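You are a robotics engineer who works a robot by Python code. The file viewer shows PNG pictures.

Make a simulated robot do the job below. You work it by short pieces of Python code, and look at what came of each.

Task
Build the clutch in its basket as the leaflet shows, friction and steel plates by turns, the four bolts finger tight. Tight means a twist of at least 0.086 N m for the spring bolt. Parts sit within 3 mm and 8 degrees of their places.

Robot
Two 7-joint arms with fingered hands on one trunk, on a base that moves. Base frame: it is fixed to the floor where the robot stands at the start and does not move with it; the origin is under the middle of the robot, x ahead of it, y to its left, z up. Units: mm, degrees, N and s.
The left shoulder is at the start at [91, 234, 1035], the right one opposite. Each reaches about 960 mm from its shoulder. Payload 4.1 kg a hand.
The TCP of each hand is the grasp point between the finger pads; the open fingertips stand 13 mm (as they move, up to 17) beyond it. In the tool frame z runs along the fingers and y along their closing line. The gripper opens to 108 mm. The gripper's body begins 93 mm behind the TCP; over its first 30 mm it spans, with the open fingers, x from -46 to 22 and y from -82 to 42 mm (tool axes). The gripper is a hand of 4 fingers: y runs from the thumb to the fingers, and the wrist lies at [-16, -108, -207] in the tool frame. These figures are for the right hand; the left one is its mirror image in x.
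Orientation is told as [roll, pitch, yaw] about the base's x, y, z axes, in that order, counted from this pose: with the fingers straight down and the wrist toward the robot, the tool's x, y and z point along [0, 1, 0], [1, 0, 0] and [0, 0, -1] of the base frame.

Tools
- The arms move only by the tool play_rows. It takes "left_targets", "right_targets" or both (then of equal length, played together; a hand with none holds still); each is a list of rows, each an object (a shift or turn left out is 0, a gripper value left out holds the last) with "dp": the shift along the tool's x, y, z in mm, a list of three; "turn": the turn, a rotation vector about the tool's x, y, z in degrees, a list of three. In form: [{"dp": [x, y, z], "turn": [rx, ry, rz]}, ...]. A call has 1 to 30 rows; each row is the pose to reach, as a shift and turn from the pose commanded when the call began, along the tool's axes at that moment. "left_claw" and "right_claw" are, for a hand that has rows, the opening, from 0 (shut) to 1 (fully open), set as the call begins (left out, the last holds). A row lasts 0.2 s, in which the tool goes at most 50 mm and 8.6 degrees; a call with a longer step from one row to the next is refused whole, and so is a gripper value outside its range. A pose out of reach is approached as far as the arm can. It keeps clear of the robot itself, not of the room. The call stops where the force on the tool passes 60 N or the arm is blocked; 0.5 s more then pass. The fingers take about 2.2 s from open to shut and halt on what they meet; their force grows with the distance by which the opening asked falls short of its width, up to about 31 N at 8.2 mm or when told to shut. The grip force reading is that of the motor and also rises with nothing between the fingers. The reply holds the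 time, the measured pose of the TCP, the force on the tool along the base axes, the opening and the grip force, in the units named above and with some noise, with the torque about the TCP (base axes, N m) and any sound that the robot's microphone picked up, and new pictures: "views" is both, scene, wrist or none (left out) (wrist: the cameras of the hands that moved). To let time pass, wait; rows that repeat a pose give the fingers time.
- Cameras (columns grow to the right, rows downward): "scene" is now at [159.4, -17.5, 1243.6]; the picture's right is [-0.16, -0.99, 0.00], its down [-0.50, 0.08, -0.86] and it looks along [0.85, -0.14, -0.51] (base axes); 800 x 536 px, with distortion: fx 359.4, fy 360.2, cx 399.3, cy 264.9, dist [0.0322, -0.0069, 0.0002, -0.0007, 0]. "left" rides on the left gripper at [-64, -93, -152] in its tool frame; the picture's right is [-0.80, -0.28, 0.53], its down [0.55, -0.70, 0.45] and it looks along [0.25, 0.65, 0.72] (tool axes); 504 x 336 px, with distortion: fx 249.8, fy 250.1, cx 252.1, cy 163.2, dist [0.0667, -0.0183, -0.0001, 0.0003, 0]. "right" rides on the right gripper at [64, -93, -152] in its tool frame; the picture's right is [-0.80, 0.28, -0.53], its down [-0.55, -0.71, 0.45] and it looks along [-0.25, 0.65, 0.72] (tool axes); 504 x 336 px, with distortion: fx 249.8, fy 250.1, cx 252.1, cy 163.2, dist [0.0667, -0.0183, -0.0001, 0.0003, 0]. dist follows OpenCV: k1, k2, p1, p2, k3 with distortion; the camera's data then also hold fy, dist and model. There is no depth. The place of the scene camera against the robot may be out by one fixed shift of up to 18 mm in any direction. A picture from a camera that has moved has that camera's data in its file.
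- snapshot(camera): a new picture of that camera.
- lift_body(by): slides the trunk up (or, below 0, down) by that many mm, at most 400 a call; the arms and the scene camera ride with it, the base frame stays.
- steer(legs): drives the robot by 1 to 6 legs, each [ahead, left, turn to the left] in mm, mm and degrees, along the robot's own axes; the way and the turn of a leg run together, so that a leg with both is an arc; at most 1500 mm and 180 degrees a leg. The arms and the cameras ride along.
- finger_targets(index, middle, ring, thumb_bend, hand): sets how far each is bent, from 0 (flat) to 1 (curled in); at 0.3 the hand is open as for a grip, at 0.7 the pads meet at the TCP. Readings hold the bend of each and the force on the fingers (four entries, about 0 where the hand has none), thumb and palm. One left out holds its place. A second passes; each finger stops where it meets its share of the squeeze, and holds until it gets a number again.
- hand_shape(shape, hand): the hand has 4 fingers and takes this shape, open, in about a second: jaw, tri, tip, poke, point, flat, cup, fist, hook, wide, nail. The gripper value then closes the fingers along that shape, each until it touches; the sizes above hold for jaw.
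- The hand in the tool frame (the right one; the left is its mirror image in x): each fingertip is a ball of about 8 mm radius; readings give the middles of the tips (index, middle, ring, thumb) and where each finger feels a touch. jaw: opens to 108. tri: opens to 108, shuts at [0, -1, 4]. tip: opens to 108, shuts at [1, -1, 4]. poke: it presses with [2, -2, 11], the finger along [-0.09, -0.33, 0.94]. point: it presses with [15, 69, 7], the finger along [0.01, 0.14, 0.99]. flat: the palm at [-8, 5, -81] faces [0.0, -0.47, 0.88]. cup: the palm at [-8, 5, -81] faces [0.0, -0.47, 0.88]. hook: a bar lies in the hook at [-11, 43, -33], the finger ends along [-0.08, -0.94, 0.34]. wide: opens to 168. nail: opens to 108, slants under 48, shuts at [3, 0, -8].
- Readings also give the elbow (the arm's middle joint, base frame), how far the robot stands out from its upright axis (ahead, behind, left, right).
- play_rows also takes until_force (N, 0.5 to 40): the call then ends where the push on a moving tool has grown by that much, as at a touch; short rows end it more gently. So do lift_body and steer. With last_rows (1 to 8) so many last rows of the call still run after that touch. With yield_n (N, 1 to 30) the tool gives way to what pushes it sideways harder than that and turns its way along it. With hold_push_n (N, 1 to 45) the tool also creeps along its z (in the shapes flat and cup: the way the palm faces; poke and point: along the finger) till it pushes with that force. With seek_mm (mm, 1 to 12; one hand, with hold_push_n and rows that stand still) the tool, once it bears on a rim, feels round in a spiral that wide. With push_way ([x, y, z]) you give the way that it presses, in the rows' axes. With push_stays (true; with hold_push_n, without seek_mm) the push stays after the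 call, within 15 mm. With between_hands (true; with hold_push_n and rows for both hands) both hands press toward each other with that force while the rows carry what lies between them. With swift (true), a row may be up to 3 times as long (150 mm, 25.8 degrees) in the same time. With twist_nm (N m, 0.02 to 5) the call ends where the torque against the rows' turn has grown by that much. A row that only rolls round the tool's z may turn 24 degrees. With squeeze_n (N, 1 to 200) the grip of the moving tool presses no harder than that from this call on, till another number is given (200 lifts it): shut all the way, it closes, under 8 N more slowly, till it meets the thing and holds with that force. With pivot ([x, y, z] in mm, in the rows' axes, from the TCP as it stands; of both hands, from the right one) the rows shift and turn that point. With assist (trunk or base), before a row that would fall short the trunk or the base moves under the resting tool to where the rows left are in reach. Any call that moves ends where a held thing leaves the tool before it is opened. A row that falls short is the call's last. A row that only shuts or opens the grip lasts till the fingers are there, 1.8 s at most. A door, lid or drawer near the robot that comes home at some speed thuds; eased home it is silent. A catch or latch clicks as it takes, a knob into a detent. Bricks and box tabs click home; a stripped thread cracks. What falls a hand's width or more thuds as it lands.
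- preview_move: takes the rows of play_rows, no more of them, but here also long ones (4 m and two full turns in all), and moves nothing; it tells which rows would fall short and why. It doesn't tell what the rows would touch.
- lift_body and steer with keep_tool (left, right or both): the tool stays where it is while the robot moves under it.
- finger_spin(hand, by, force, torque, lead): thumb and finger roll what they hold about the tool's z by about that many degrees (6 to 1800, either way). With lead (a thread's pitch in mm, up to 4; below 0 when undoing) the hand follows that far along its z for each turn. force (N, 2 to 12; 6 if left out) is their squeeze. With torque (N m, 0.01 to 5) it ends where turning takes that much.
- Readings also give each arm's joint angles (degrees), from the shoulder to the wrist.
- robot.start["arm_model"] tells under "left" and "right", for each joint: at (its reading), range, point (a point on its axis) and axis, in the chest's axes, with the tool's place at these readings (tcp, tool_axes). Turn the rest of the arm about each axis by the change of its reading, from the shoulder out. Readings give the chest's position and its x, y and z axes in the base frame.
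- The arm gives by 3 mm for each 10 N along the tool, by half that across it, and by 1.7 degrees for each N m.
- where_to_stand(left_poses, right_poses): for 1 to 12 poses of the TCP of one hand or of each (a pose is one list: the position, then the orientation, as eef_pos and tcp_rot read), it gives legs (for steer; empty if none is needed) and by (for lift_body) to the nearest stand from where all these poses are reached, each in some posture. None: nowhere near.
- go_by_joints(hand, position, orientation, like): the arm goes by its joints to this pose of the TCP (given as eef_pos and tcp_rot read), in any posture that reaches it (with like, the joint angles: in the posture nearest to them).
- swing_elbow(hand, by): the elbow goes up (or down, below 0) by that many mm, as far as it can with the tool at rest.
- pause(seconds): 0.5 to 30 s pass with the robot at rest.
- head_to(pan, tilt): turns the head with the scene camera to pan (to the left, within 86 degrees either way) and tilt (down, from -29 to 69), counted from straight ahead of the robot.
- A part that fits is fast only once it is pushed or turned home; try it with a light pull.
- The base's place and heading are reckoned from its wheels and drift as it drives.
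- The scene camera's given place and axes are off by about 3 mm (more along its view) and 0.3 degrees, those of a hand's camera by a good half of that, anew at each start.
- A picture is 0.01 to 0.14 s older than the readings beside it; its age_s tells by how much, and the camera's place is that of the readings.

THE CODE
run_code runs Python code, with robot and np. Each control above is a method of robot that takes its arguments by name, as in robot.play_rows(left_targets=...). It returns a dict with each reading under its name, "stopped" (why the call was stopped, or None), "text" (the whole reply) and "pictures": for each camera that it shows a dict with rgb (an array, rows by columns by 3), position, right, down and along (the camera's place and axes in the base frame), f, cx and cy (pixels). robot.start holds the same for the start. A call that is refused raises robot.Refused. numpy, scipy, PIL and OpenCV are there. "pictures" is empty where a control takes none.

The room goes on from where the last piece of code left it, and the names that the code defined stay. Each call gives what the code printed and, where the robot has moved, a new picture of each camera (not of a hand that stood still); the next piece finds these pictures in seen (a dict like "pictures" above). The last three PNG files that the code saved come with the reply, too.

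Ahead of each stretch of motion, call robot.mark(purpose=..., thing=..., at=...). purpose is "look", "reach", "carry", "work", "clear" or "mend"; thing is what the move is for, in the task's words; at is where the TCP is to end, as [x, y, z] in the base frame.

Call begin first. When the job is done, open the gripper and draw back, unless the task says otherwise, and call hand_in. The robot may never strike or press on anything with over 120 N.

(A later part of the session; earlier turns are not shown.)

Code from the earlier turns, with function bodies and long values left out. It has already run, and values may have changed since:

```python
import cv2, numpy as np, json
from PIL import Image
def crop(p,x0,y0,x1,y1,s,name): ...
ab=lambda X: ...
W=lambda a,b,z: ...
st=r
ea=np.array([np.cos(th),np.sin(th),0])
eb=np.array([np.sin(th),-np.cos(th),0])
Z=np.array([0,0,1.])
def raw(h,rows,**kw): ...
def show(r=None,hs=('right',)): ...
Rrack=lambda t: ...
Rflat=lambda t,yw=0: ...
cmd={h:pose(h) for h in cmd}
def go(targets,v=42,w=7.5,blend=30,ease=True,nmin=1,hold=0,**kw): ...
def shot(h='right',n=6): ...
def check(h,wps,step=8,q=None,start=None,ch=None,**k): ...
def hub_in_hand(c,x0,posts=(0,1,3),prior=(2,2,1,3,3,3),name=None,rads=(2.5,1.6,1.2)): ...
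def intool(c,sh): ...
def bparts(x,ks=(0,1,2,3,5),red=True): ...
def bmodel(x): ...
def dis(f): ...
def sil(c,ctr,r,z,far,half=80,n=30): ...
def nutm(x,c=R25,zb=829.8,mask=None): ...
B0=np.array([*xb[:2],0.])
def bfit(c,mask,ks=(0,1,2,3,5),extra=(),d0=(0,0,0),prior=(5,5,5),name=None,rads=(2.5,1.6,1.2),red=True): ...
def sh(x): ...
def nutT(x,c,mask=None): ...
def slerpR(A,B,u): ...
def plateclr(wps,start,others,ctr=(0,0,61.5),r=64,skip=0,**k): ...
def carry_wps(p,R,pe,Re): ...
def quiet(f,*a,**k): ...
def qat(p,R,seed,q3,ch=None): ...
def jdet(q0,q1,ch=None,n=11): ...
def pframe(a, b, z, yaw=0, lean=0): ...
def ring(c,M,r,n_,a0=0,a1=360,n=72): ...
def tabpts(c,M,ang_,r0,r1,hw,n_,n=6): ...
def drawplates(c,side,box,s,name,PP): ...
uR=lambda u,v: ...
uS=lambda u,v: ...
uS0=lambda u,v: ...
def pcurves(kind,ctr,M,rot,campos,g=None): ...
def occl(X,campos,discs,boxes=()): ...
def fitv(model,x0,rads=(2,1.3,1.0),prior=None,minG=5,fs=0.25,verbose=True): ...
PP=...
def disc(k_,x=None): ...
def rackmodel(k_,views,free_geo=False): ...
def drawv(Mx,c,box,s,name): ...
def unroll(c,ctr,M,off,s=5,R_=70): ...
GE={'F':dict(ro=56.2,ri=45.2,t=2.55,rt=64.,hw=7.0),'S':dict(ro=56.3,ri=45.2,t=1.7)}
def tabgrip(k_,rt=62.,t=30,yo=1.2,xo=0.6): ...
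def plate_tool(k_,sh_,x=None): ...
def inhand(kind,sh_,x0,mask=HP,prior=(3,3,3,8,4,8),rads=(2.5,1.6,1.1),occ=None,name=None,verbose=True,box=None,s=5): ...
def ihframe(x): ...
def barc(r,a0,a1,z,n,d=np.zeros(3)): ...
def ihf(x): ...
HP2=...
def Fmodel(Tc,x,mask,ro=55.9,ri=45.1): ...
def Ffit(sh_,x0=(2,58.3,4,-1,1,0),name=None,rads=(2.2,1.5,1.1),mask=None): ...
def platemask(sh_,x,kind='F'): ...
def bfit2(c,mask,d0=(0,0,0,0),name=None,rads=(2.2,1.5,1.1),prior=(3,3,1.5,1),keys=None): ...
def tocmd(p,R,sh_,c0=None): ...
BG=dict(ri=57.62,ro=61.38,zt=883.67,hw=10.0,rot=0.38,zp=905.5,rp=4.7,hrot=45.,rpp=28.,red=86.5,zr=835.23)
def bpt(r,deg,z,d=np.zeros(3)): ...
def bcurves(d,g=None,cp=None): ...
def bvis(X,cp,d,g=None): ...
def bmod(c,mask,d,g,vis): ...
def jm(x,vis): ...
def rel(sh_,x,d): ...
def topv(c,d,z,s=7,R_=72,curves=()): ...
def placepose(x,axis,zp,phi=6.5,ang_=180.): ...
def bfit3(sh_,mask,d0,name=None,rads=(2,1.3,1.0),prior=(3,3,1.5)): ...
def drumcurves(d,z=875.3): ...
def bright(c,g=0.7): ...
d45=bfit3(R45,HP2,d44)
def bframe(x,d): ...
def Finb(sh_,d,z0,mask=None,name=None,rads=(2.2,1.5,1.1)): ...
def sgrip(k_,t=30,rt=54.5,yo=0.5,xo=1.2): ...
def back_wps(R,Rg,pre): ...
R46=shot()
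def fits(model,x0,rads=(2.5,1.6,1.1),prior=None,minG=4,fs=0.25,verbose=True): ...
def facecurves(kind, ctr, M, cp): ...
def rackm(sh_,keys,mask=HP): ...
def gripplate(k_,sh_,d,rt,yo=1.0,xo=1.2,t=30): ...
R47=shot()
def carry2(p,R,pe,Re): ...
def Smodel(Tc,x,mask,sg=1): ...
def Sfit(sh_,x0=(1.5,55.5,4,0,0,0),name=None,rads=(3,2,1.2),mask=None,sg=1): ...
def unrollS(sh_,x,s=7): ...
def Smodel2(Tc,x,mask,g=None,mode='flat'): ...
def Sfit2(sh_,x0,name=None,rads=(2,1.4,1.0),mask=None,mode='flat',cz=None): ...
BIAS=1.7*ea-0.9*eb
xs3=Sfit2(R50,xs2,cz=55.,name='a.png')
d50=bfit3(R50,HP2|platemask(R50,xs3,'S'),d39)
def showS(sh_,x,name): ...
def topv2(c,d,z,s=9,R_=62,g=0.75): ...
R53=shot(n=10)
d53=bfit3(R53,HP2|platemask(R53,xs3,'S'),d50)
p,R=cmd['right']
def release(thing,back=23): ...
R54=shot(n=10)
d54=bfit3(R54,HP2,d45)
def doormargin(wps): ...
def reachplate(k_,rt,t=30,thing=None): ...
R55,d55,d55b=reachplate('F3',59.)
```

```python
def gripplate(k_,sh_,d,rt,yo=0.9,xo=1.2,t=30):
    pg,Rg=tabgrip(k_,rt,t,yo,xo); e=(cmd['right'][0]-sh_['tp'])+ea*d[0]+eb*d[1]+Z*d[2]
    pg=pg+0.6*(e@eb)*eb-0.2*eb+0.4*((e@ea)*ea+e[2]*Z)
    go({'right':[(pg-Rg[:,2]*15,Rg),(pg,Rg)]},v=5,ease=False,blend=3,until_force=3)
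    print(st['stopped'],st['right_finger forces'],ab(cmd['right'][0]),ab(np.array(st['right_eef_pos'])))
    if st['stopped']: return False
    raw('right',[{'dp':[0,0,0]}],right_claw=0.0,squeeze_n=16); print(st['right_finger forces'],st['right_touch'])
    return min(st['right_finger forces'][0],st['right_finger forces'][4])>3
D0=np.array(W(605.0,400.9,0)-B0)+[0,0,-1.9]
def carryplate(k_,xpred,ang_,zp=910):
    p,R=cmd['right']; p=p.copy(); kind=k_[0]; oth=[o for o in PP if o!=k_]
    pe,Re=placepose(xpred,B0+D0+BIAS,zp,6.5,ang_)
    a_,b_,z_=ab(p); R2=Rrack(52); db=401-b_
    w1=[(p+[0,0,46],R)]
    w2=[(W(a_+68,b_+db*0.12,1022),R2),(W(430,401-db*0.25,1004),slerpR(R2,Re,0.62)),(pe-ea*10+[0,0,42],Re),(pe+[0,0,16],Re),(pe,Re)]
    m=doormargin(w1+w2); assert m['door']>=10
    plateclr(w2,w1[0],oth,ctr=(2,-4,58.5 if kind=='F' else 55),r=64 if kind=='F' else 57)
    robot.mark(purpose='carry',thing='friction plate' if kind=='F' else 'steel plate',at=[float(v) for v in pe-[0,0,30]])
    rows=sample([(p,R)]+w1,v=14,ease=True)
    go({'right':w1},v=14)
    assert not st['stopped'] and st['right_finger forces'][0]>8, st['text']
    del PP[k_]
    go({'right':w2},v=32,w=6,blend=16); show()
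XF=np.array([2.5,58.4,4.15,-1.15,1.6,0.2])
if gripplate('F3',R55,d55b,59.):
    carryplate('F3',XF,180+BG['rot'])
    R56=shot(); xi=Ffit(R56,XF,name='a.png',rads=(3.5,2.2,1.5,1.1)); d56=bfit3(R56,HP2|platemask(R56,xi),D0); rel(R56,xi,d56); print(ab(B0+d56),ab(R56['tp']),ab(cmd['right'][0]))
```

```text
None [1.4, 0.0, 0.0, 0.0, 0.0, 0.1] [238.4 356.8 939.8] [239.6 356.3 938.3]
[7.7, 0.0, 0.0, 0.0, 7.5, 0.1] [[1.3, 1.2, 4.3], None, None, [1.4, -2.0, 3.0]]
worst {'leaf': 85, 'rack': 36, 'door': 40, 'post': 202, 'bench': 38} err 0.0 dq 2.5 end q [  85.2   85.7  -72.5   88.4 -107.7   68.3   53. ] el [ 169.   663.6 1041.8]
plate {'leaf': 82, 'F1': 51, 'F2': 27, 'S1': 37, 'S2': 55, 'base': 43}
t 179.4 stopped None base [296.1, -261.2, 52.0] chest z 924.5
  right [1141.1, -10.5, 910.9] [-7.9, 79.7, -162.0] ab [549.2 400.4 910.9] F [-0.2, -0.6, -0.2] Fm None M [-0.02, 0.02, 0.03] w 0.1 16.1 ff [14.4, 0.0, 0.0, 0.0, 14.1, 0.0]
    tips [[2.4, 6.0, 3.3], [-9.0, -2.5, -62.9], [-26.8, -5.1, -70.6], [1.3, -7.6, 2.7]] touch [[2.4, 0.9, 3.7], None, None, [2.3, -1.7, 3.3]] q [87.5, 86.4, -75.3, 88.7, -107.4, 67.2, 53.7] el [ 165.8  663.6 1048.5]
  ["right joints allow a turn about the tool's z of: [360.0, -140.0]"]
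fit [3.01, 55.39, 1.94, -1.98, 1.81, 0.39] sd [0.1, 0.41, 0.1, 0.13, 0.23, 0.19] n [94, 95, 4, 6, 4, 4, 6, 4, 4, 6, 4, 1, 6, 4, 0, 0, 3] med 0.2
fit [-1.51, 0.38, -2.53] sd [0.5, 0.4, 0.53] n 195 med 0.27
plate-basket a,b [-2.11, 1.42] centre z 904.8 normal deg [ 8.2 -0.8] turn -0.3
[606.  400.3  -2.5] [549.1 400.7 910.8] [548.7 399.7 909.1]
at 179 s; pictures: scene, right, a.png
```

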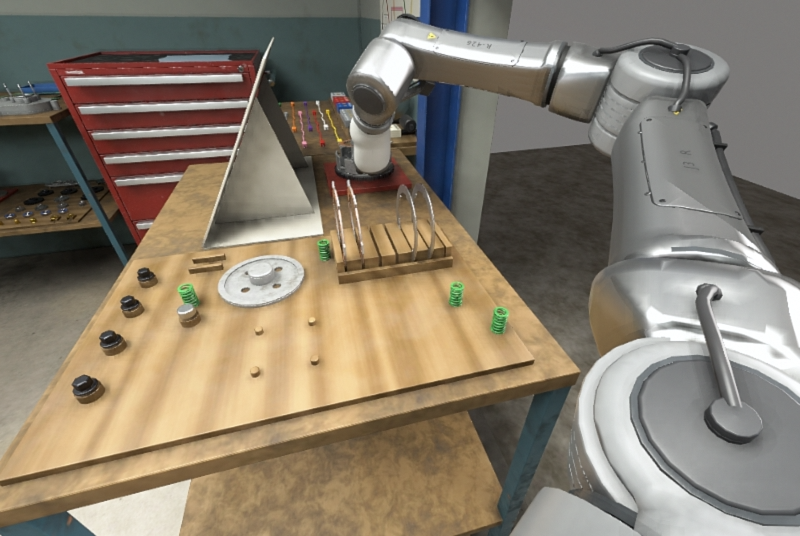

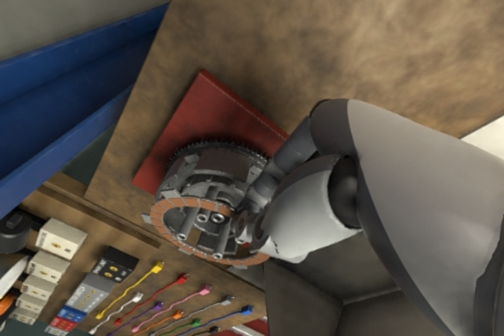

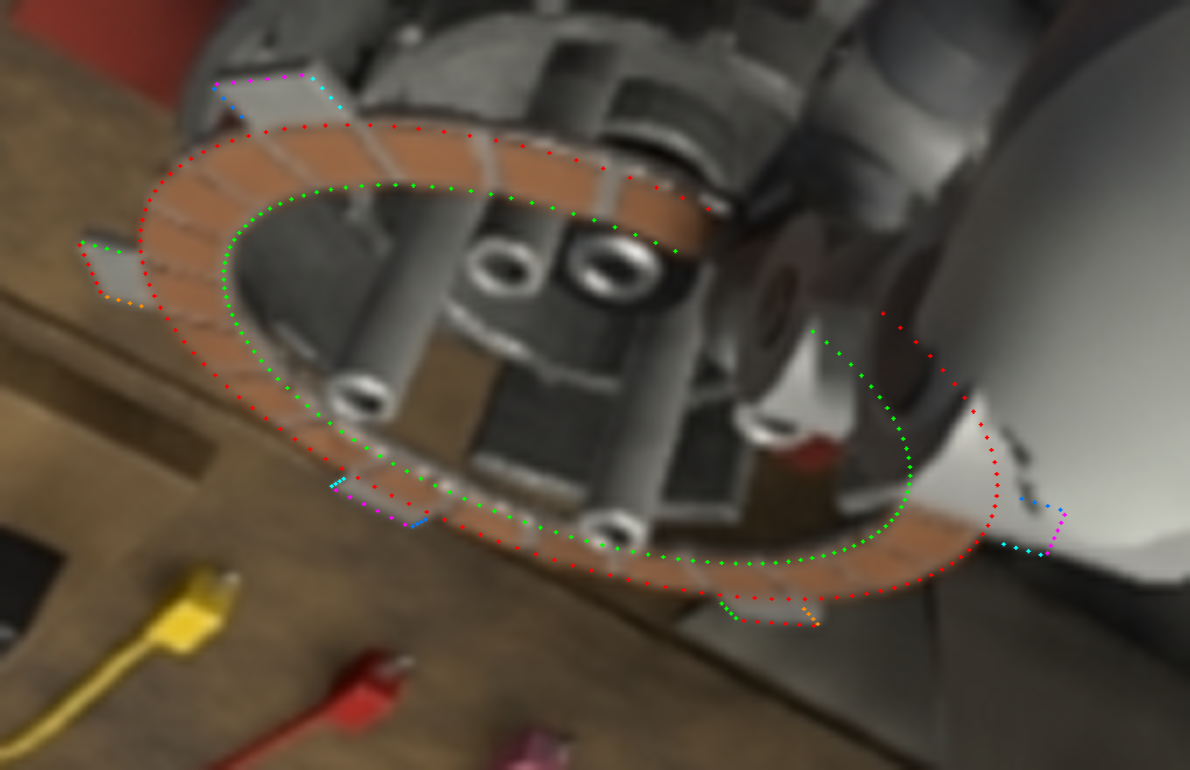

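```python
BIAS=2.0*ea-0.9*eb
def lower1(sh_,x,d,ang_,zp=891,phi=6.5):
    p1,R1_=placepose(x,B0+d+BIAS,zp,phi,ang_); p1,R1_=tocmd(p1,R1_,sh_); p0=cmd['right'][0]
    pm=p1.copy(); pm[2]=p0[2]-7
    go({'right':[(pm,R1_)]},v=5,w=2,ease=False)
    go({'right':[(p1,R1_)]},v=4,ease=False,until_force=3); show()
lower1(R56,xi,d56,180+BG['rot'],zp=890)
R57=shot(); xi2=Ffit(R57,xi); d57=bfit3(R57,HP2|platemask(R57,xi2),D0); rel(R57,xi2,d57); print(ab(B0+d57),ab(R57['tp']),ab(cmd['right'][0]))
crop(bright(R57),130,160,300,295,7,'a.png');
```

```text
t 181.8 stopped None base [296.1, -261.2, 52.0] chest z 924.5
  right [1144.5, -4.7, 888.6] [-15.0, 81.0, -168.6] ab [554.7 396.5 888.6] F [-0.1, 0.2, -0.2] Fm None M [0.01, -0.03, 0.0] w 0.2 16.2 ff [14.6, 0.1, 0.1, 0.0, 14.1, 0.1]
    tips [[2.4, 6.0, 3.3], [-9.0, -2.5, -62.9], [-26.8, -5.1, -70.6], [1.3, -7.6, 2.7]] touch [[1.9, 0.6, 3.6], None, None, [1.8, -1.8, 3.3]] q [85.0, 86.1, -75.6, 90.0, -110.1, 63.6, 56.7] el [ 169.2  665.8 1040.3]
  ["right joints allow a turn about the tool's z of: [360.0, -140.0]"]
fit [3.65, 55.37, 2.02, -2.14, 2.26, 0.43] sd [0.1, 0.41, 0.09, 0.13, 0.27, 0.19] n [86, 81, 3, 6, 4, 4, 6, 3, 4, 5, 2, 2, 6, 4, 0, 0, 3] med 0.2
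fit [-1.14, -0.12, -1.98] sd [0.55, 0.39, 0.42] n 201 med 0.31
plate-basket a,b [2.66, -2.28] centre z 883.2 normal deg [ 6.7 -0.1] turn -0.4
[606.1 401.   -2. ] [553.8 397.4 888.3] [552.6 397.7 886.7]
at 182 s; pictures: scene, right, a.png
```

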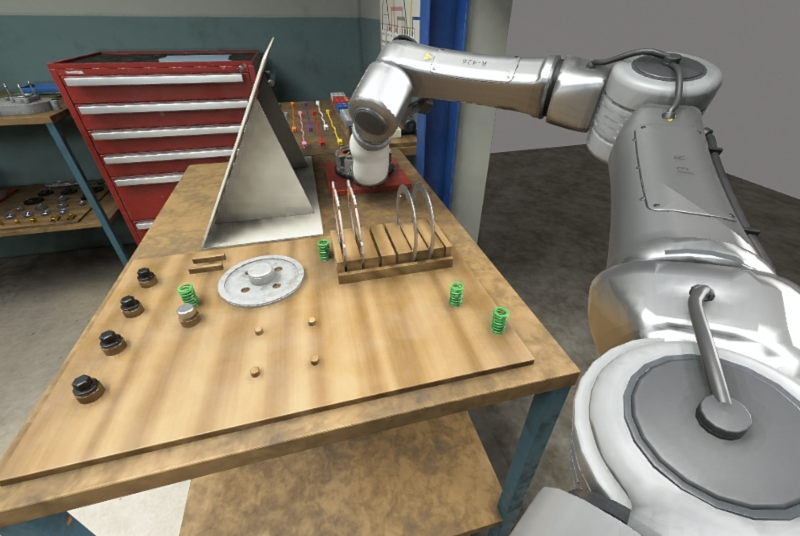

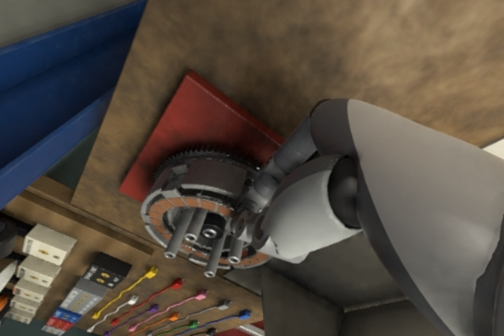

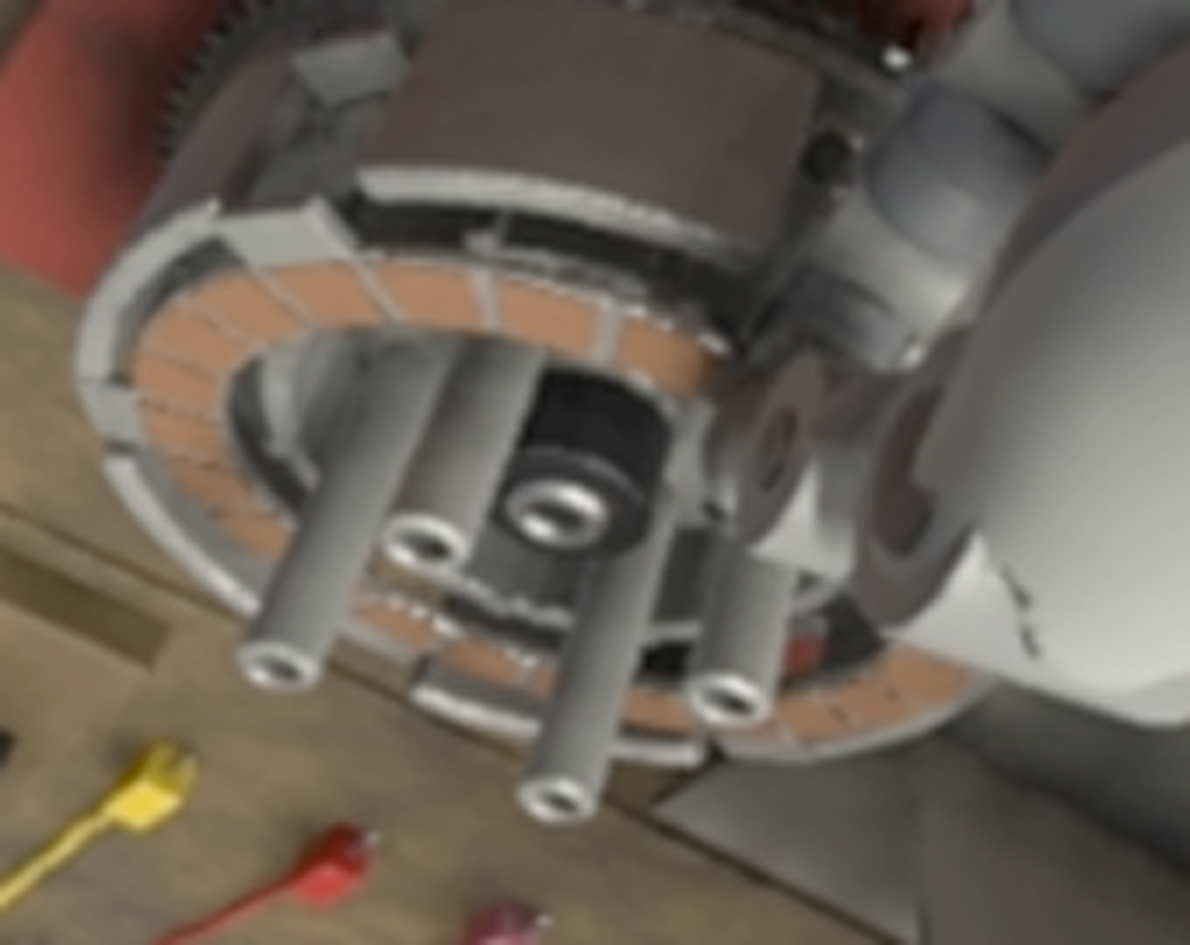

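```python
def lower2(sh_,x,d,ztcp,gain=0.9):
    ctr,M=ihf(x); e=sh_['tp']+sh_['tR']@ctr-B0-d-BIAS; e[2]=0; p,R=cmd['right']; p=p-gain*e; dz=sh_['tp'][2]-d[2]-ztcp
    print('shift',np.round([-gain*e@ea,-gain*e@eb,-dz],1))
    go({'right':[(p-[0,0,1.5],R),(p-[0,0,dz],R)]},v=2.8,ease=False,blend=0,until_force=3); show()
lower2(R57,xi2,d57,880.)
R58=shot(); xi3=Ffit(R58,xi2,rads=(3,2,1.2)); d58=bfit3(R58,HP2|platemask(R58,xi3),D0); rel(R58,xi3,d58); print(ab(B0+d58),ab(R58['tp']),ab(cmd['right'][0]))
crop(bright(R58),130,160,300,295,7,'a.png');
```

```text
shift [ -0.6   1.2 -10.3]
t 183.1 stopped None base [296.1, -261.2, 52.0] chest z 924.5
  right [1142.1, -7.5, 878.2] [-15.2, 81.0, -169.0] ab [551.4 398.1 878.2] F [-0.1, -0.9, 1.2] Fm None M [-0.04, 0.01, 0.02] w 0.0 15.9 ff [16.5, 0.1, 0.0, 0.1, 14.9, 0.1]
    tips [[2.4, 6.0, 3.3], [-9.0, -2.5, -62.9], [-26.8, -5.1, -70.6], [1.3, -7.6, 2.7]] touch [[1.9, 3.6, 2.8], None, None, [1.8, -0.4, 3.0]] q [83.9, 86.2, -75.8, 90.7, -110.8, 62.6, 57.6] el [ 167.8  665.6 1037.6]
  ["right joints allow a turn about the tool's z of: [210.0, -140.0]"]
fit [2.98, 55.77, 2.79, -2.24, 1.65, 0.36] sd [0.11, 0.45, 0.14, 0.16, 0.3, 0.21] n [63, 59, 4, 6, 4, 4, 3, 2, 4, 4, 0, 4, 3, 4, 0, 0, 4] med 0.24
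fit [-2.56, -0.55, -1.72] sd [0.58, 0.48, 0.36] n 197 med 0.34
plate-basket a,b [2.54, -1.65] centre z 872.8 normal deg [ 5.8 -0.2] turn 0.3
[604.7 400.8  -1.7] [551.7 398.6 877.4] [552.  398.9 876.5]
at 183 s; pictures: scene, right, a.png
```

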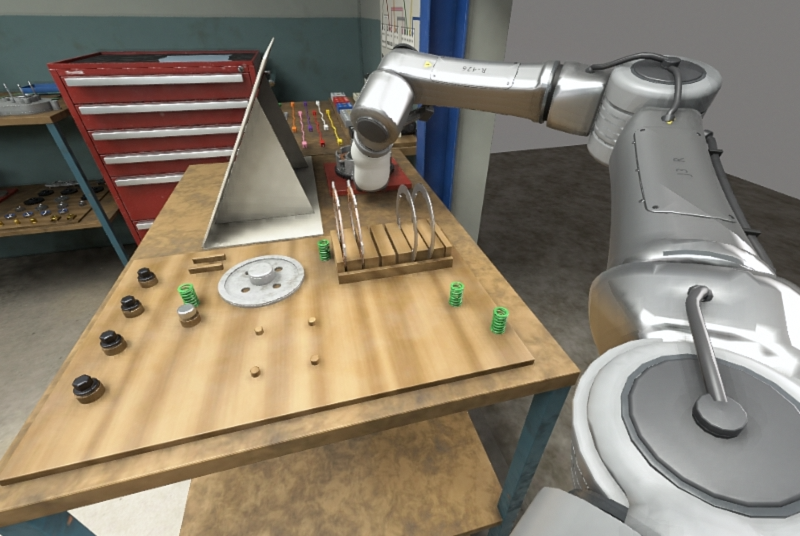

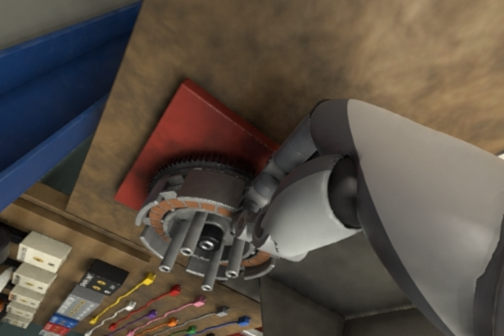

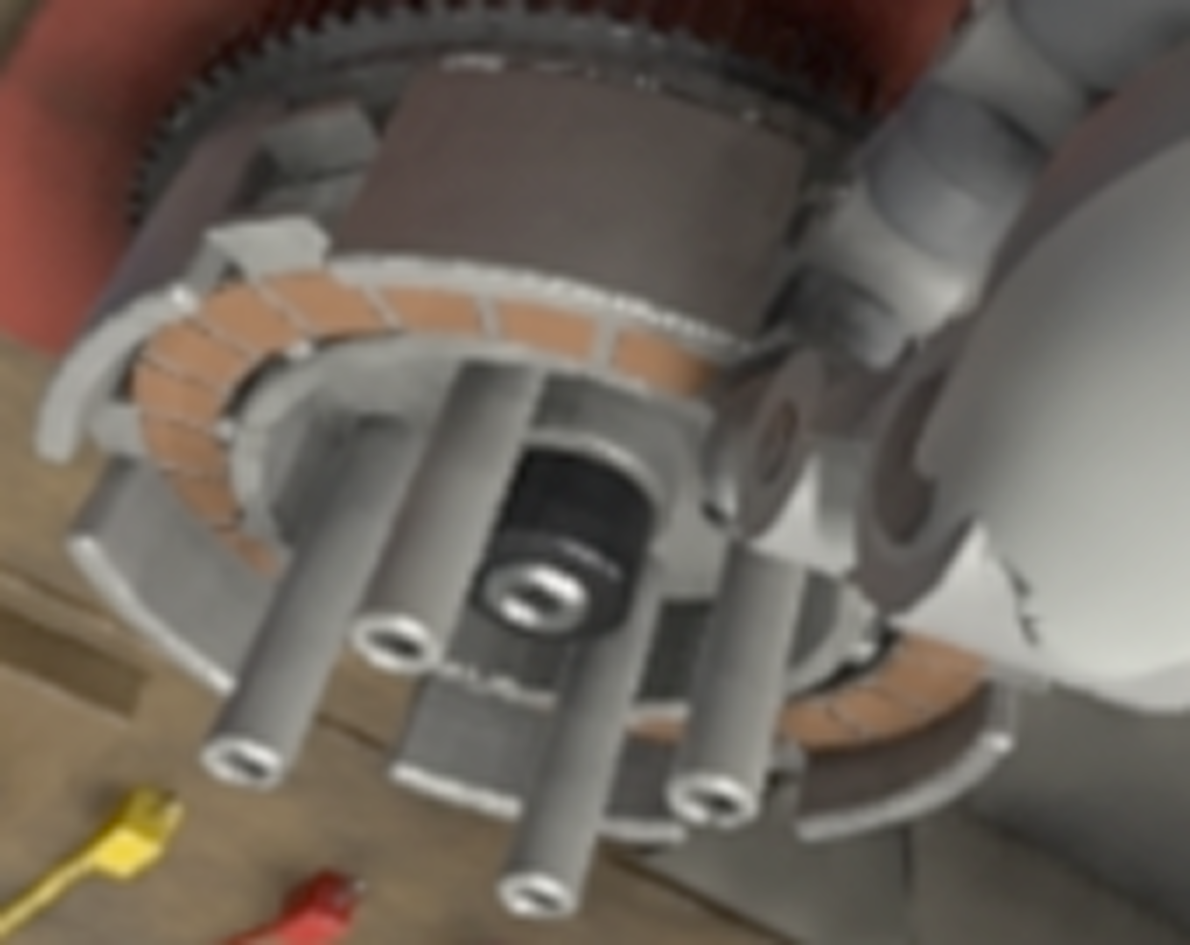

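```python
def release(thing,back=23,side=0.,up=1.2):
    p,R=cmd['right']; p=p+side*eb+[0,0,up]
    robot.mark(purpose='clear',thing=thing,at=[float(v) for v in np.array([*(p-ea*36)[:2],948])])
    go({'right':[(p,R)]},v=3,ease=False,hold=2,right_claw=0.045)
    print('open',st['right_contact_force'],st['right_finger forces'],st['right_grip_width'])
    go({'right':[(p-ea*back+[0,0,0.5],R)]},v=6)
    print('out',st['right_contact_force'],st['right_finger forces'],[l for l in st['text'].split('\n') if 'heard' in l])
    q=p-ea*38; q[2]=max(948,p[2]+62)
    go({'right':[(p-ea*(back+4)+[0,0,25],R),(q,Rflat(20))]},v=22,blend=10); show()
release('friction plate',back=26,side=0.6)
R59=shot(n=10); d59=bfit3(R59,HP2,d45); print(ab(B0+d59)); Finb(R59,d59,864.5,name='a.png');
```

```text
open [-0.7, -0.6, 1.6] [2.8, 0.1, 0.0, 0.0, 0.6, 0.0] 4.9
out [-0.4, 0.1, -0.2] [0.1, 0.1, 0.0, 0.0, 0.0, 0.0] []
t 188.3 stopped None base [296.1, -261.2, 52.0] chest z 924.5
  right [1108.3, -25.2, 948.1] [0.2, 69.9, -155.8] ab [513.3 400.5 948.1] F [0.1, -0.3, -0.3] Fm None M [-0.07, 0.02, 0.01] w 4.4 0.1 ff [0.0, 0.0, 0.0, 0.1, 0.0, 0.0]
    tips [[1.2, 10.3, 4.8], [-9.0, -3.9, -51.0], [-27.2, -7.9, -60.3], [0.6, -11.4, 4.7]] touch None q [91.8, 85.3, -72.0, 85.9, -99.2, 82.0, 49.2] el [ 168.9  656.  1061.5]
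  ["right joints allow a turn about the tool's z of: [90.0, -150.0]"]
fit [-2.32, -0.73, -1.28] sd [0.58, 0.4, 0.69] n 320 med 0.3
[604.8 401.   -1.3]
top face: da,db,z,tilt a,tilt b,rot [3.35, -0.63, 865.53, 0.19, -0.17, -0.04] n 154 med 0.19
at 188 s; pictures: scene, right, a.png
```

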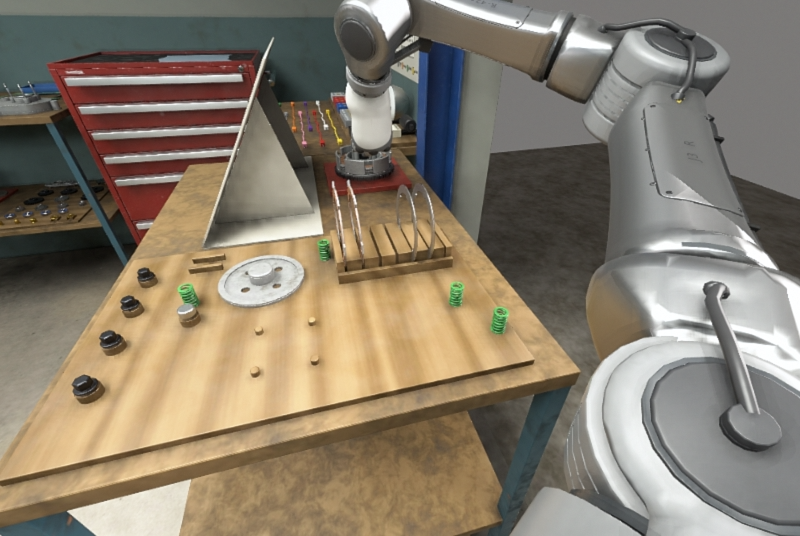

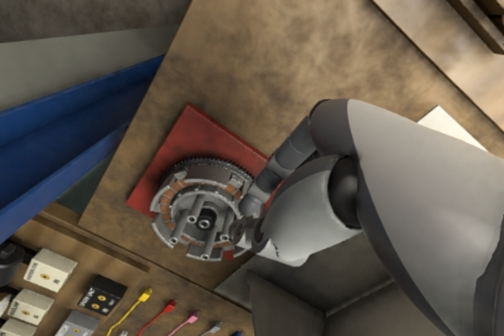

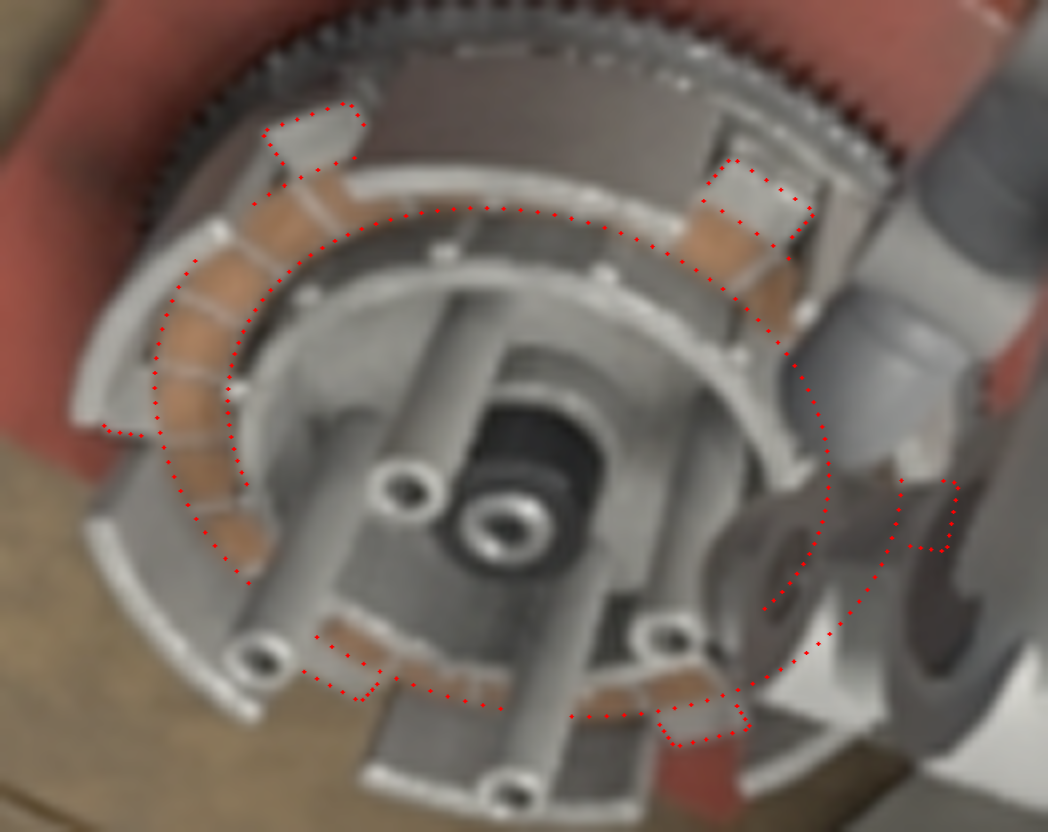

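```python
GE['F']['t']=3.0; GE['S']['t']=1.9
def polar(c,ctr,M,off,a0,a1,r0=38,r1=60,sa=8,sr=8):
    an=np.arange(a0,a1,1/sa); rr=np.arange(r1,r0,-1/sr); A,Rr_=np.meshgrid(np.radians(an),rr)
    X=ctr+np.c_[(Rr_*np.cos(A)).ravel(),(Rr_*np.sin(A)).ravel(),off+0*A.ravel()]@M.T
    uv=proj(c,X).astype(np.float32).reshape(*A.shape,2); im=cv2.remap(c['rgb'],uv[...,0],uv[...,1],cv2.INTER_CUBIC).copy()
    for t in range(int(a0),int(a1),5): cv2.line(im,(int((t-a0)*sa),im.shape[0]-(14 if t%10==0 else 7)),(int((t-a0)*sa),im.shape[0]),(255,0,0) if t%30==0 else (0,255,0),1)
    return im
PPs=dict(PP); PP['S3']=[260.72,453.54,884.79,0.09,0.41,0.]
ims=[]
for sh_,k_ in ((R47,'S3'),(R47,'S2'),(R47,'S1'),(R46,'S2'),(R46,'S1')):
    d=fits(rackm(sh_,[k_]),[0.4,-2,-0.4],prior=[1,2,.5],verbose=False); ctr,M=pframe(*PP[k_][:5])
    ims.append(polar(sh_,ctr+ea*d[0]+eb*d[1]+Z*d[2],M,0.95,120,230))
del PP['S3']
tile(ims,'a.png',axis=0)
```

```text
at 188 s; pictures: a.png
```

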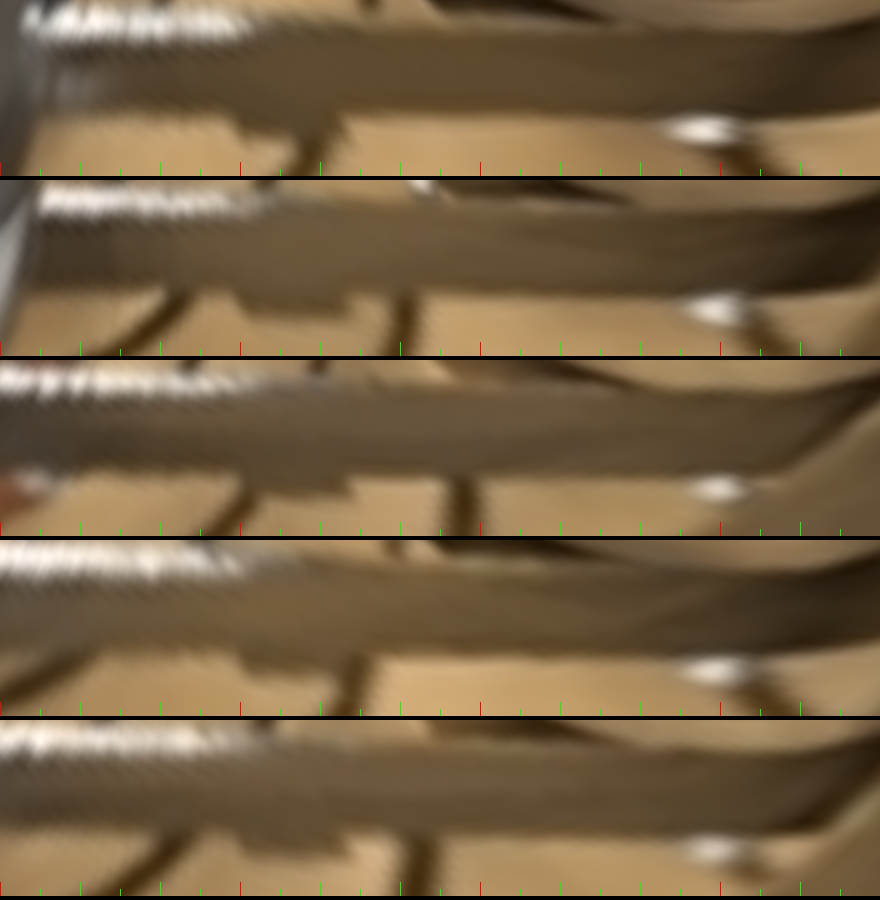

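```python
R60,d60,d60b=reachplate('S2',55.5,t=35.7); show()
print('cmd-true',ab(cmd['right'][0])-ab(R60['tp'])+d60)
```

```text
worst {'leaf': 82, 'rack': 30, 'door': 39, 'post': 223, 'bench': 93} err 0.0 dq 2.2 end q [ 88.7 130.5 -69.9 129.5 -57.6  48.9 125.8] el [ -83.1  810.8 1065.4]
fit [-0.69, -1.09, -0.94] sd [0.37, 0.27, 0.36] n 303 med 0.3
fit [-0.36, -1.2, -1.31] sd [0.58, 0.29, 0.51] n 111 med 0.2
t 192.0 stopped None base [296.1, -261.2, 52.0] chest z 923.7
  right [844.2, -175.6, 950.9] [-36.0, 0.0, 113.9] ab [210.8 430.5 950.9] F [0.8, 0.3, 0.2] Fm None M [0.01, 0.02, -0.01] w 4.4 0.0 ff [0.1, 0.0, 0.1, 0.0, 0.0, 0.1]
    tips [[1.2, 10.3, 4.8], [-9.0, -3.9, -51.0], [-27.2, -7.9, -60.3], [0.6, -11.4, 4.7]] touch None q [89.7, 130.1, -70.4, 129.8, -58.8, 48.8, 127.0] el [ -80.7  812.4 1063.4]
  ["right joints allow a turn about the tool's z of: [30.0, -220.0]"]
cmd-true [ 0.9 -1.   0.6]
at 192 s; pictures: scene, right, a.png
```

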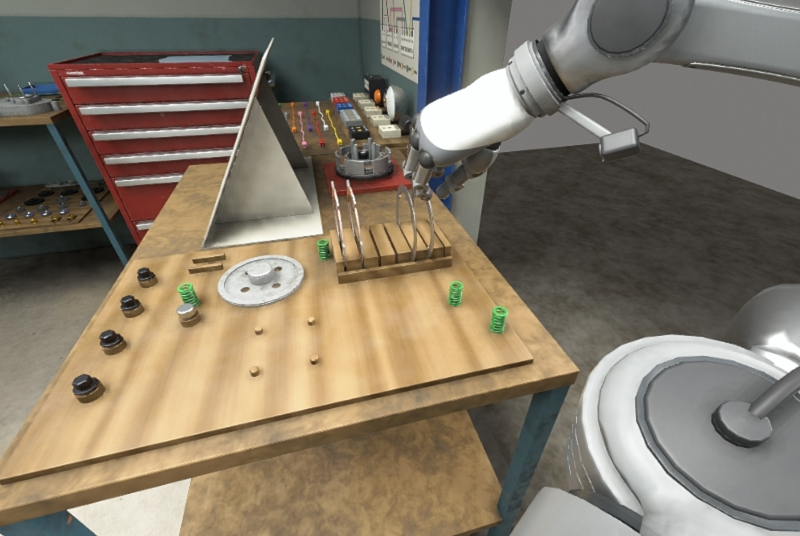

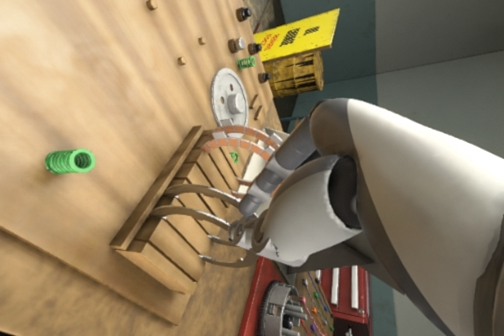

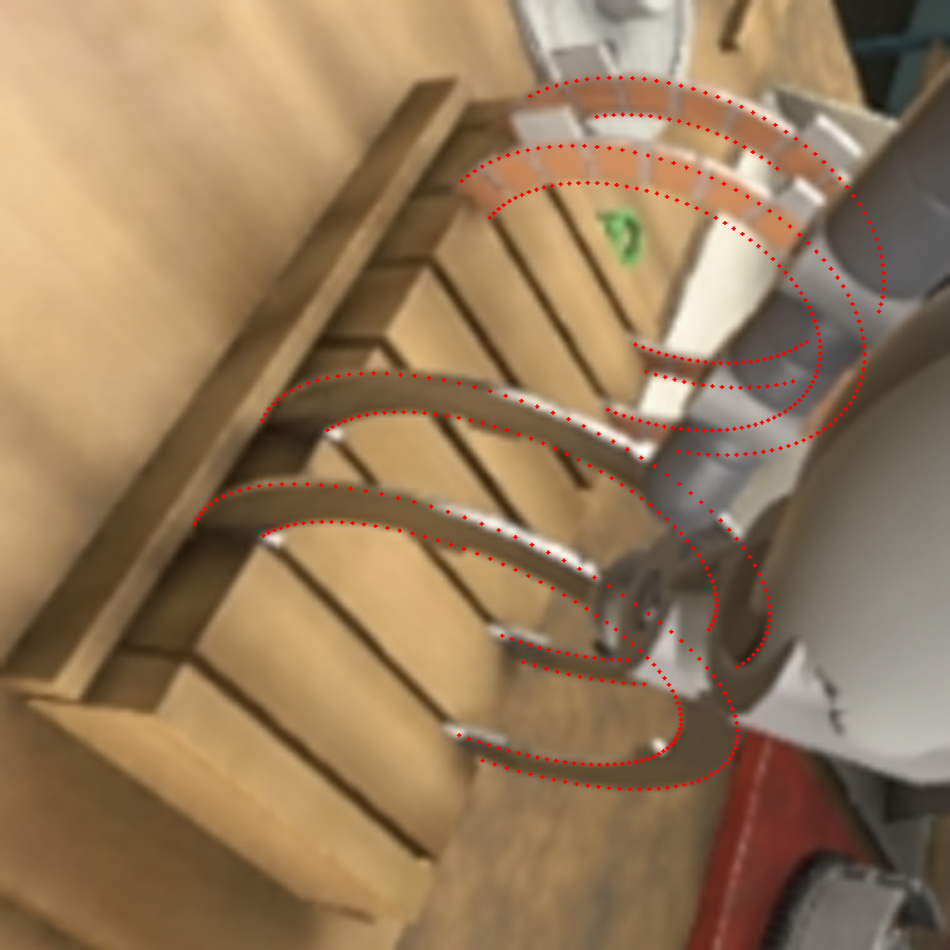

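```python
LIFT={}
def carryplate(k_,xpred,ang_,zp=910,phi=6.5):
    p,R=cmd['right']; p=p.copy(); kind=k_[0]; oth=[o for o in PP if o!=k_]
    pe,Re=placepose(xpred,B0+D0+BIAS,zp,phi,ang_)
    robot.mark(purpose='carry',thing='friction plate' if kind=='F' else 'steel plate',at=[float(v) for v in pe-[0,0,25]])
    a_,b_,z_=ab(p); R2=Rrack(54); db=401-b_
    w1=[(p+[0,0,46],R)]
    mk=lambda pe,Re:[(W(a_+72,b_+db*0.12,1020),R2),(W(430,401-db*0.25,1004),slerpR(R2,Re,0.62)),(pe-ea*10+[0,0,42],Re),(pe+[0,0,16],Re),(pe,Re)]
    m=doormargin(w1+mk(pe,Re)); assert m['door']>=10
    plateclr(mk(pe,Re),w1[0],oth,ctr=(2,-4,58.5 if kind=='F' else 55),r=64 if kind=='F' else 57)
    go({'right':w1},v=14)
    assert not st['stopped'] and st['right_finger forces'][0]>8, st['text']
    sh_=shot(n=4); LIFT[k_]=sh_
    x=Sfit2(sh_,[3,55,3.8,0,0,1],rads=(4,2.5,1.5,1),mode='rack') if kind=='S' else Ffit(sh_,[2.5,57.5,3,0,1,.3],rads=(4,2.5,1.5,1.1))
    xp=np.array(xpred,float)
    if abs(x[0]-xp[0])<2.5 and abs(x[1]-xp[1])<4.5: xp[:2]=x[:2]
    if kind=='S': xp[4]=np.degrees((xp[0]-1.9)/(xp[1]-4))
    pe,Re=placepose(xp,B0+D0+BIAS,zp,phi,ang_)
    del PP[k_]
    go({'right':mk(pe,Re)},v=32,w=6,blend=16); show(); return xp
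XS=np.array([3.2,55,2.3,-2.5,1.5,1.3]); TA=31
if gripplate('S2',R60,d60b,55.5,xo=1.6,t=35.7):
    xp=carryplate('S2',XS,180.5,zp=912)
    R61=shot(); xs=Sfit2(R61,xp,cz=xp[1],name='a.png',rads=(3.5,2.2,1.4,1)); xs[4]=np.degrees((xs[0]-1.9)/(xs[1]-4))
    d61=bfit3(R61,HP2|platemask(R61,xs,'S'),D0); rel(R61,xs,d61); print(ab(B0+d61),ab(R61['tp']),ab(cmd['right'][0]))
    x_=Sfit2(LIFT['S2'],[3,55,3.8,0,0,1],rads=(4,2.5,1.5,1),mode='rack'); x_[4]=np.degrees((x_[0]-1.9)/(x_[1]-4)); Image.fromarray(unrollS(LIFT['S2'],x_,6)).save('b.png')
```

```text
None [0.1, 0.0, 0.0, 0.0, 0.0, 0.0] [229.5 429.6 930.3] [229.3 429.8 929.7]
[13.9, 0.1, 0.0, 0.0, 13.4, 0.1] [[5.0, 1.7, 4.0], None, None, [2.7, 0.2, 3.9]]
worst {'leaf': 88, 'rack': 28, 'door': 31, 'post': 202, 'bench': 39} err 0.0 dq 2.0 end q [  85.4   86.1  -72.9   88.7 -108.7   66.3   54.7] el [ 165.7  665.2 1041.7]
plate {'leaf': 91, 'F1': 121, 'F2': 97, 'S1': 25, 'base': 58}
fit [4.56, 53.77, 3.06, -5.65, 2.11] sd [0.12, 0.96, 0.12, 0.14, 0.44] n 60 med 0.1
t 201.6 stopped None base [296.1, -261.2, 52.0] chest z 925.9
  right [1145.8, -6.4, 913.1] [-17.6, 81.1, -170.3] ab [555.2 398.6 913.1] F [0.6, 0.0, -1.1] Fm None M [-0.04, 0.05, -0.01] w 0.0 15.8 ff [15.3, 0.0, 0.0, 0.0, 14.7, 0.0]
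    tips [[2.2, 5.8, 4.1], [-10.3, -3.0, -62.7], [-27.0, -5.1, -71.5], [2.1, -5.4, 3.1]] touch [[1.9, 1.3, 4.2], None, None, [1.9, 0.1, 2.6]] q [85.6, 86.7, -73.5, 88.8, -108.1, 64.6, 53.3] el [ 164.1  666.8 1045.3]
  ["right joints allow a turn about the tool's z of: [360.0, -140.0]"]
fit [1.5, 53.77, 1.52, 0.44, 2.71] sd [0.26, 4.54, 0.67, 0.35, 1.1] n 68 med 0.19
fit [-1.28, 0.09, -2.61] sd [0.63, 0.44, 0.6] n 186 med 0.29
plate-basket a,b [1.26, -4.54] centre z 905.5 normal deg [7.2 2.8] turn 3.4
[606.1 400.7  -2.6] [554.4 398.  912.3] [553.6 398.9 912.1]
fit [4.56, 53.77, 3.06, -5.65, 2.11] sd [0.12, 0.96, 0.12, 0.14, 0.44] n 60 med 0.1
at 202 s; pictures: scene, right, a.png, b.png
```

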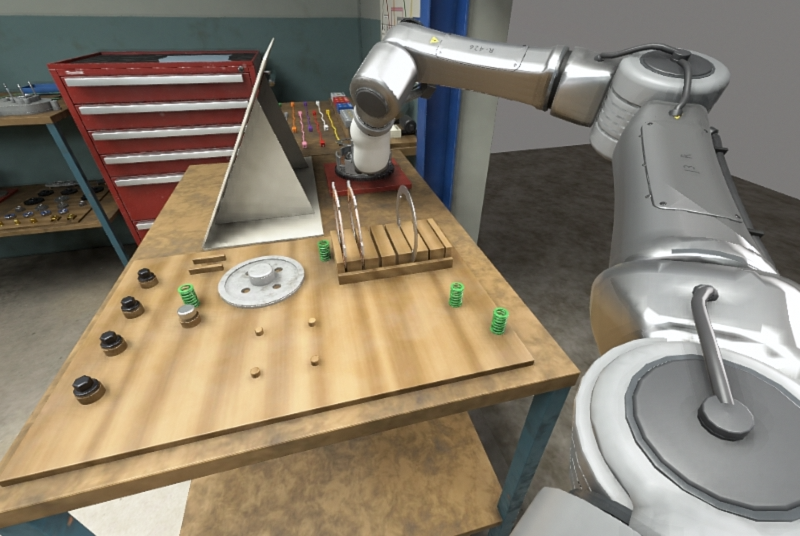

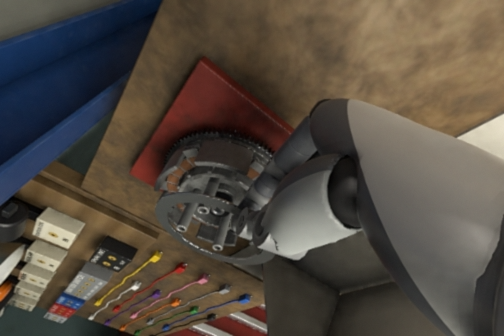

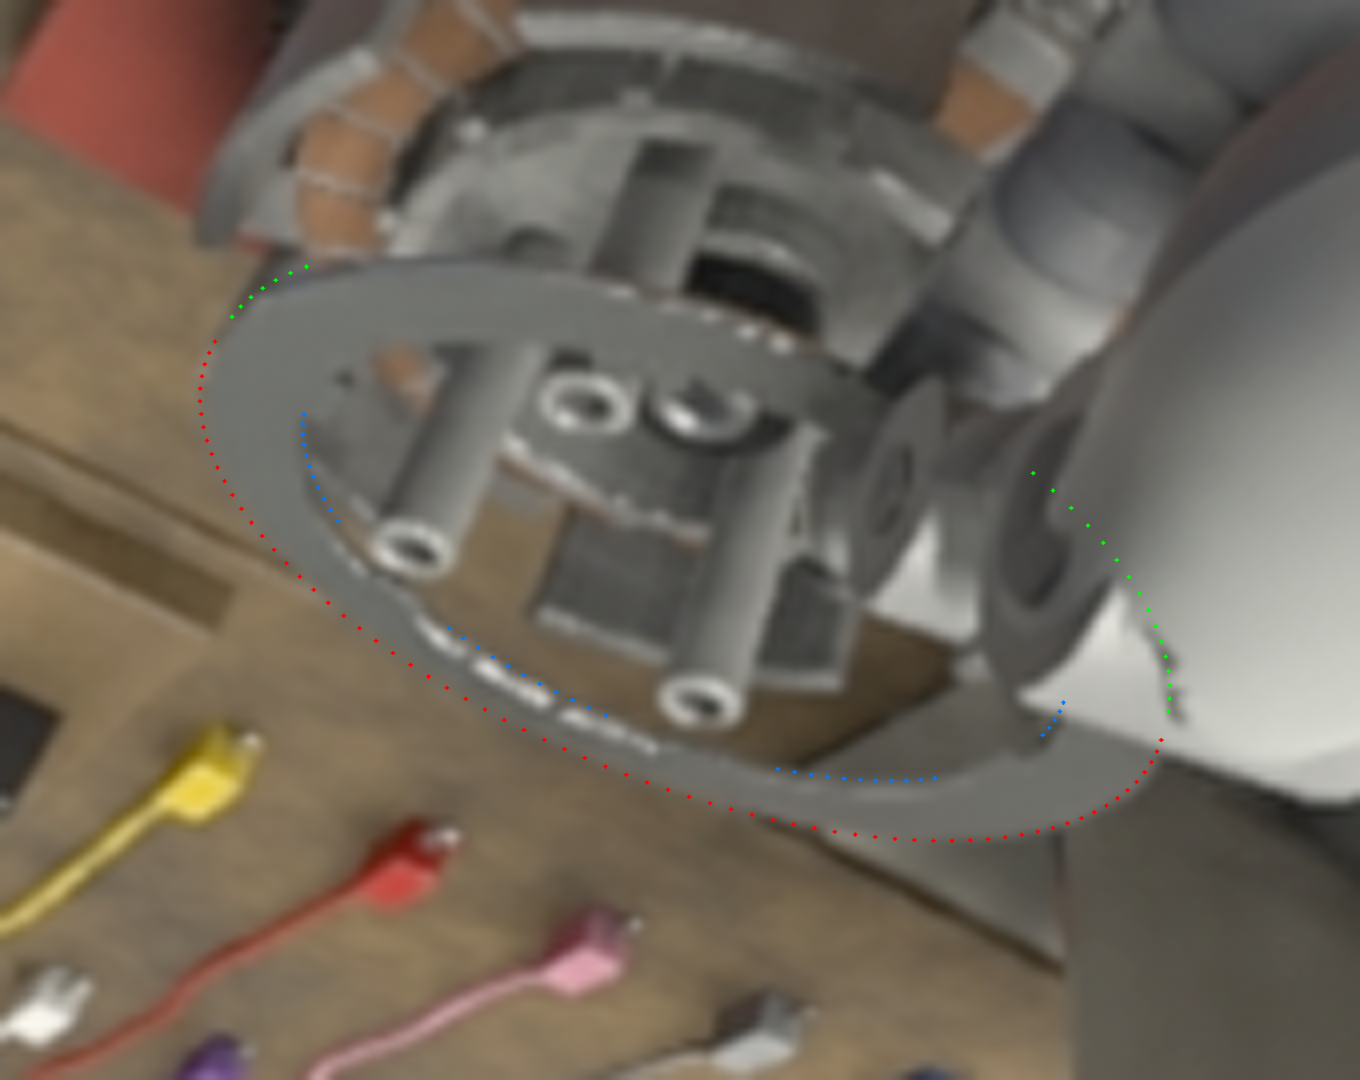

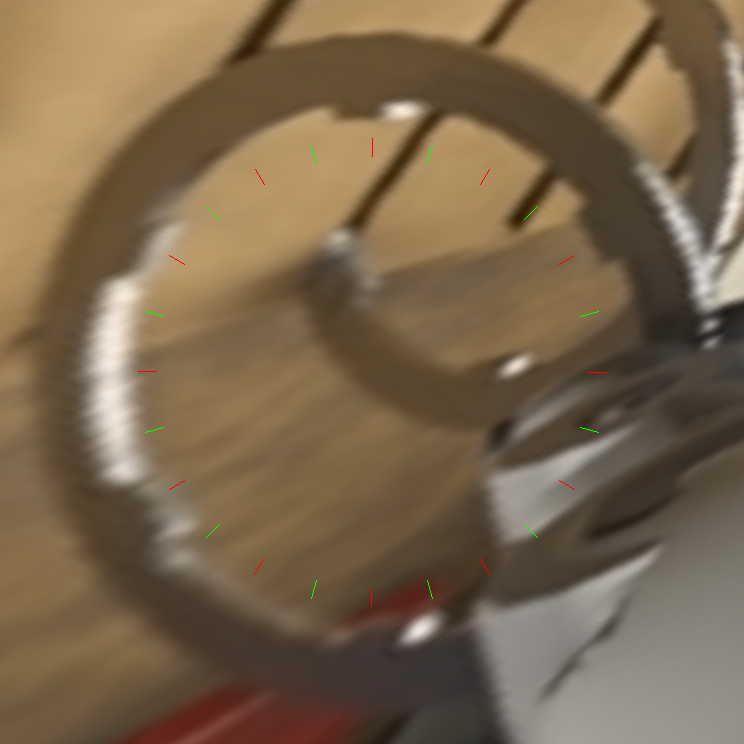

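```python
BIAS=2.2*ea-0.8*eb
lower1(R61,xs,d61,180.5,zp=891)
R62=shot(n=8); d62=bfit3(R62,HP2|platemask(R62,xs,'S'),D0); rel(R62,xs,d62); print(ab(B0+d62),ab(R62['tp']),ab(cmd['right'][0]))
showS(R62,xs,'a.png')
```

```text
t 203.8 stopped None base [296.1, -261.2, 52.0] chest z 925.9
  right [1147.1, -6.9, 891.2] [1.8, 82.0, -154.1] ab [556.2 399.6 891.2] F [0.2, 0.4, -0.1] Fm None M [0.01, 0.04, 0.05] w 0.0 16.1 ff [15.6, 0.0, 0.1, 0.0, 14.9, 0.0]
    tips [[2.2, 5.8, 4.1], [-10.3, -3.0, -62.7], [-27.0, -5.1, -71.5], [2.1, -5.4, 3.1]] touch [[2.0, 1.5, 3.8], None, None, [2.8, -0.1, 3.1]] q [85.1, 84.7, -74.8, 89.9, -113.5, 67.2, 58.4] el [ 171.2  659.3 1039.9]
  ["right joints allow a turn about the tool's z of: [360.0, -140.0]"]
fit [-1.94, -0.18, -1.5] sd [0.59, 0.36, 0.44] n 172 med 0.3
plate-basket a,b [3.57, 0.43] centre z 884.0 normal deg [6.3 0.1] turn -0.1
[605.4 400.7  -1.5] [555.9 399.6 891.2] [554.5 399.2 891.4]
at 204 s; pictures: scene, right, a.png
```

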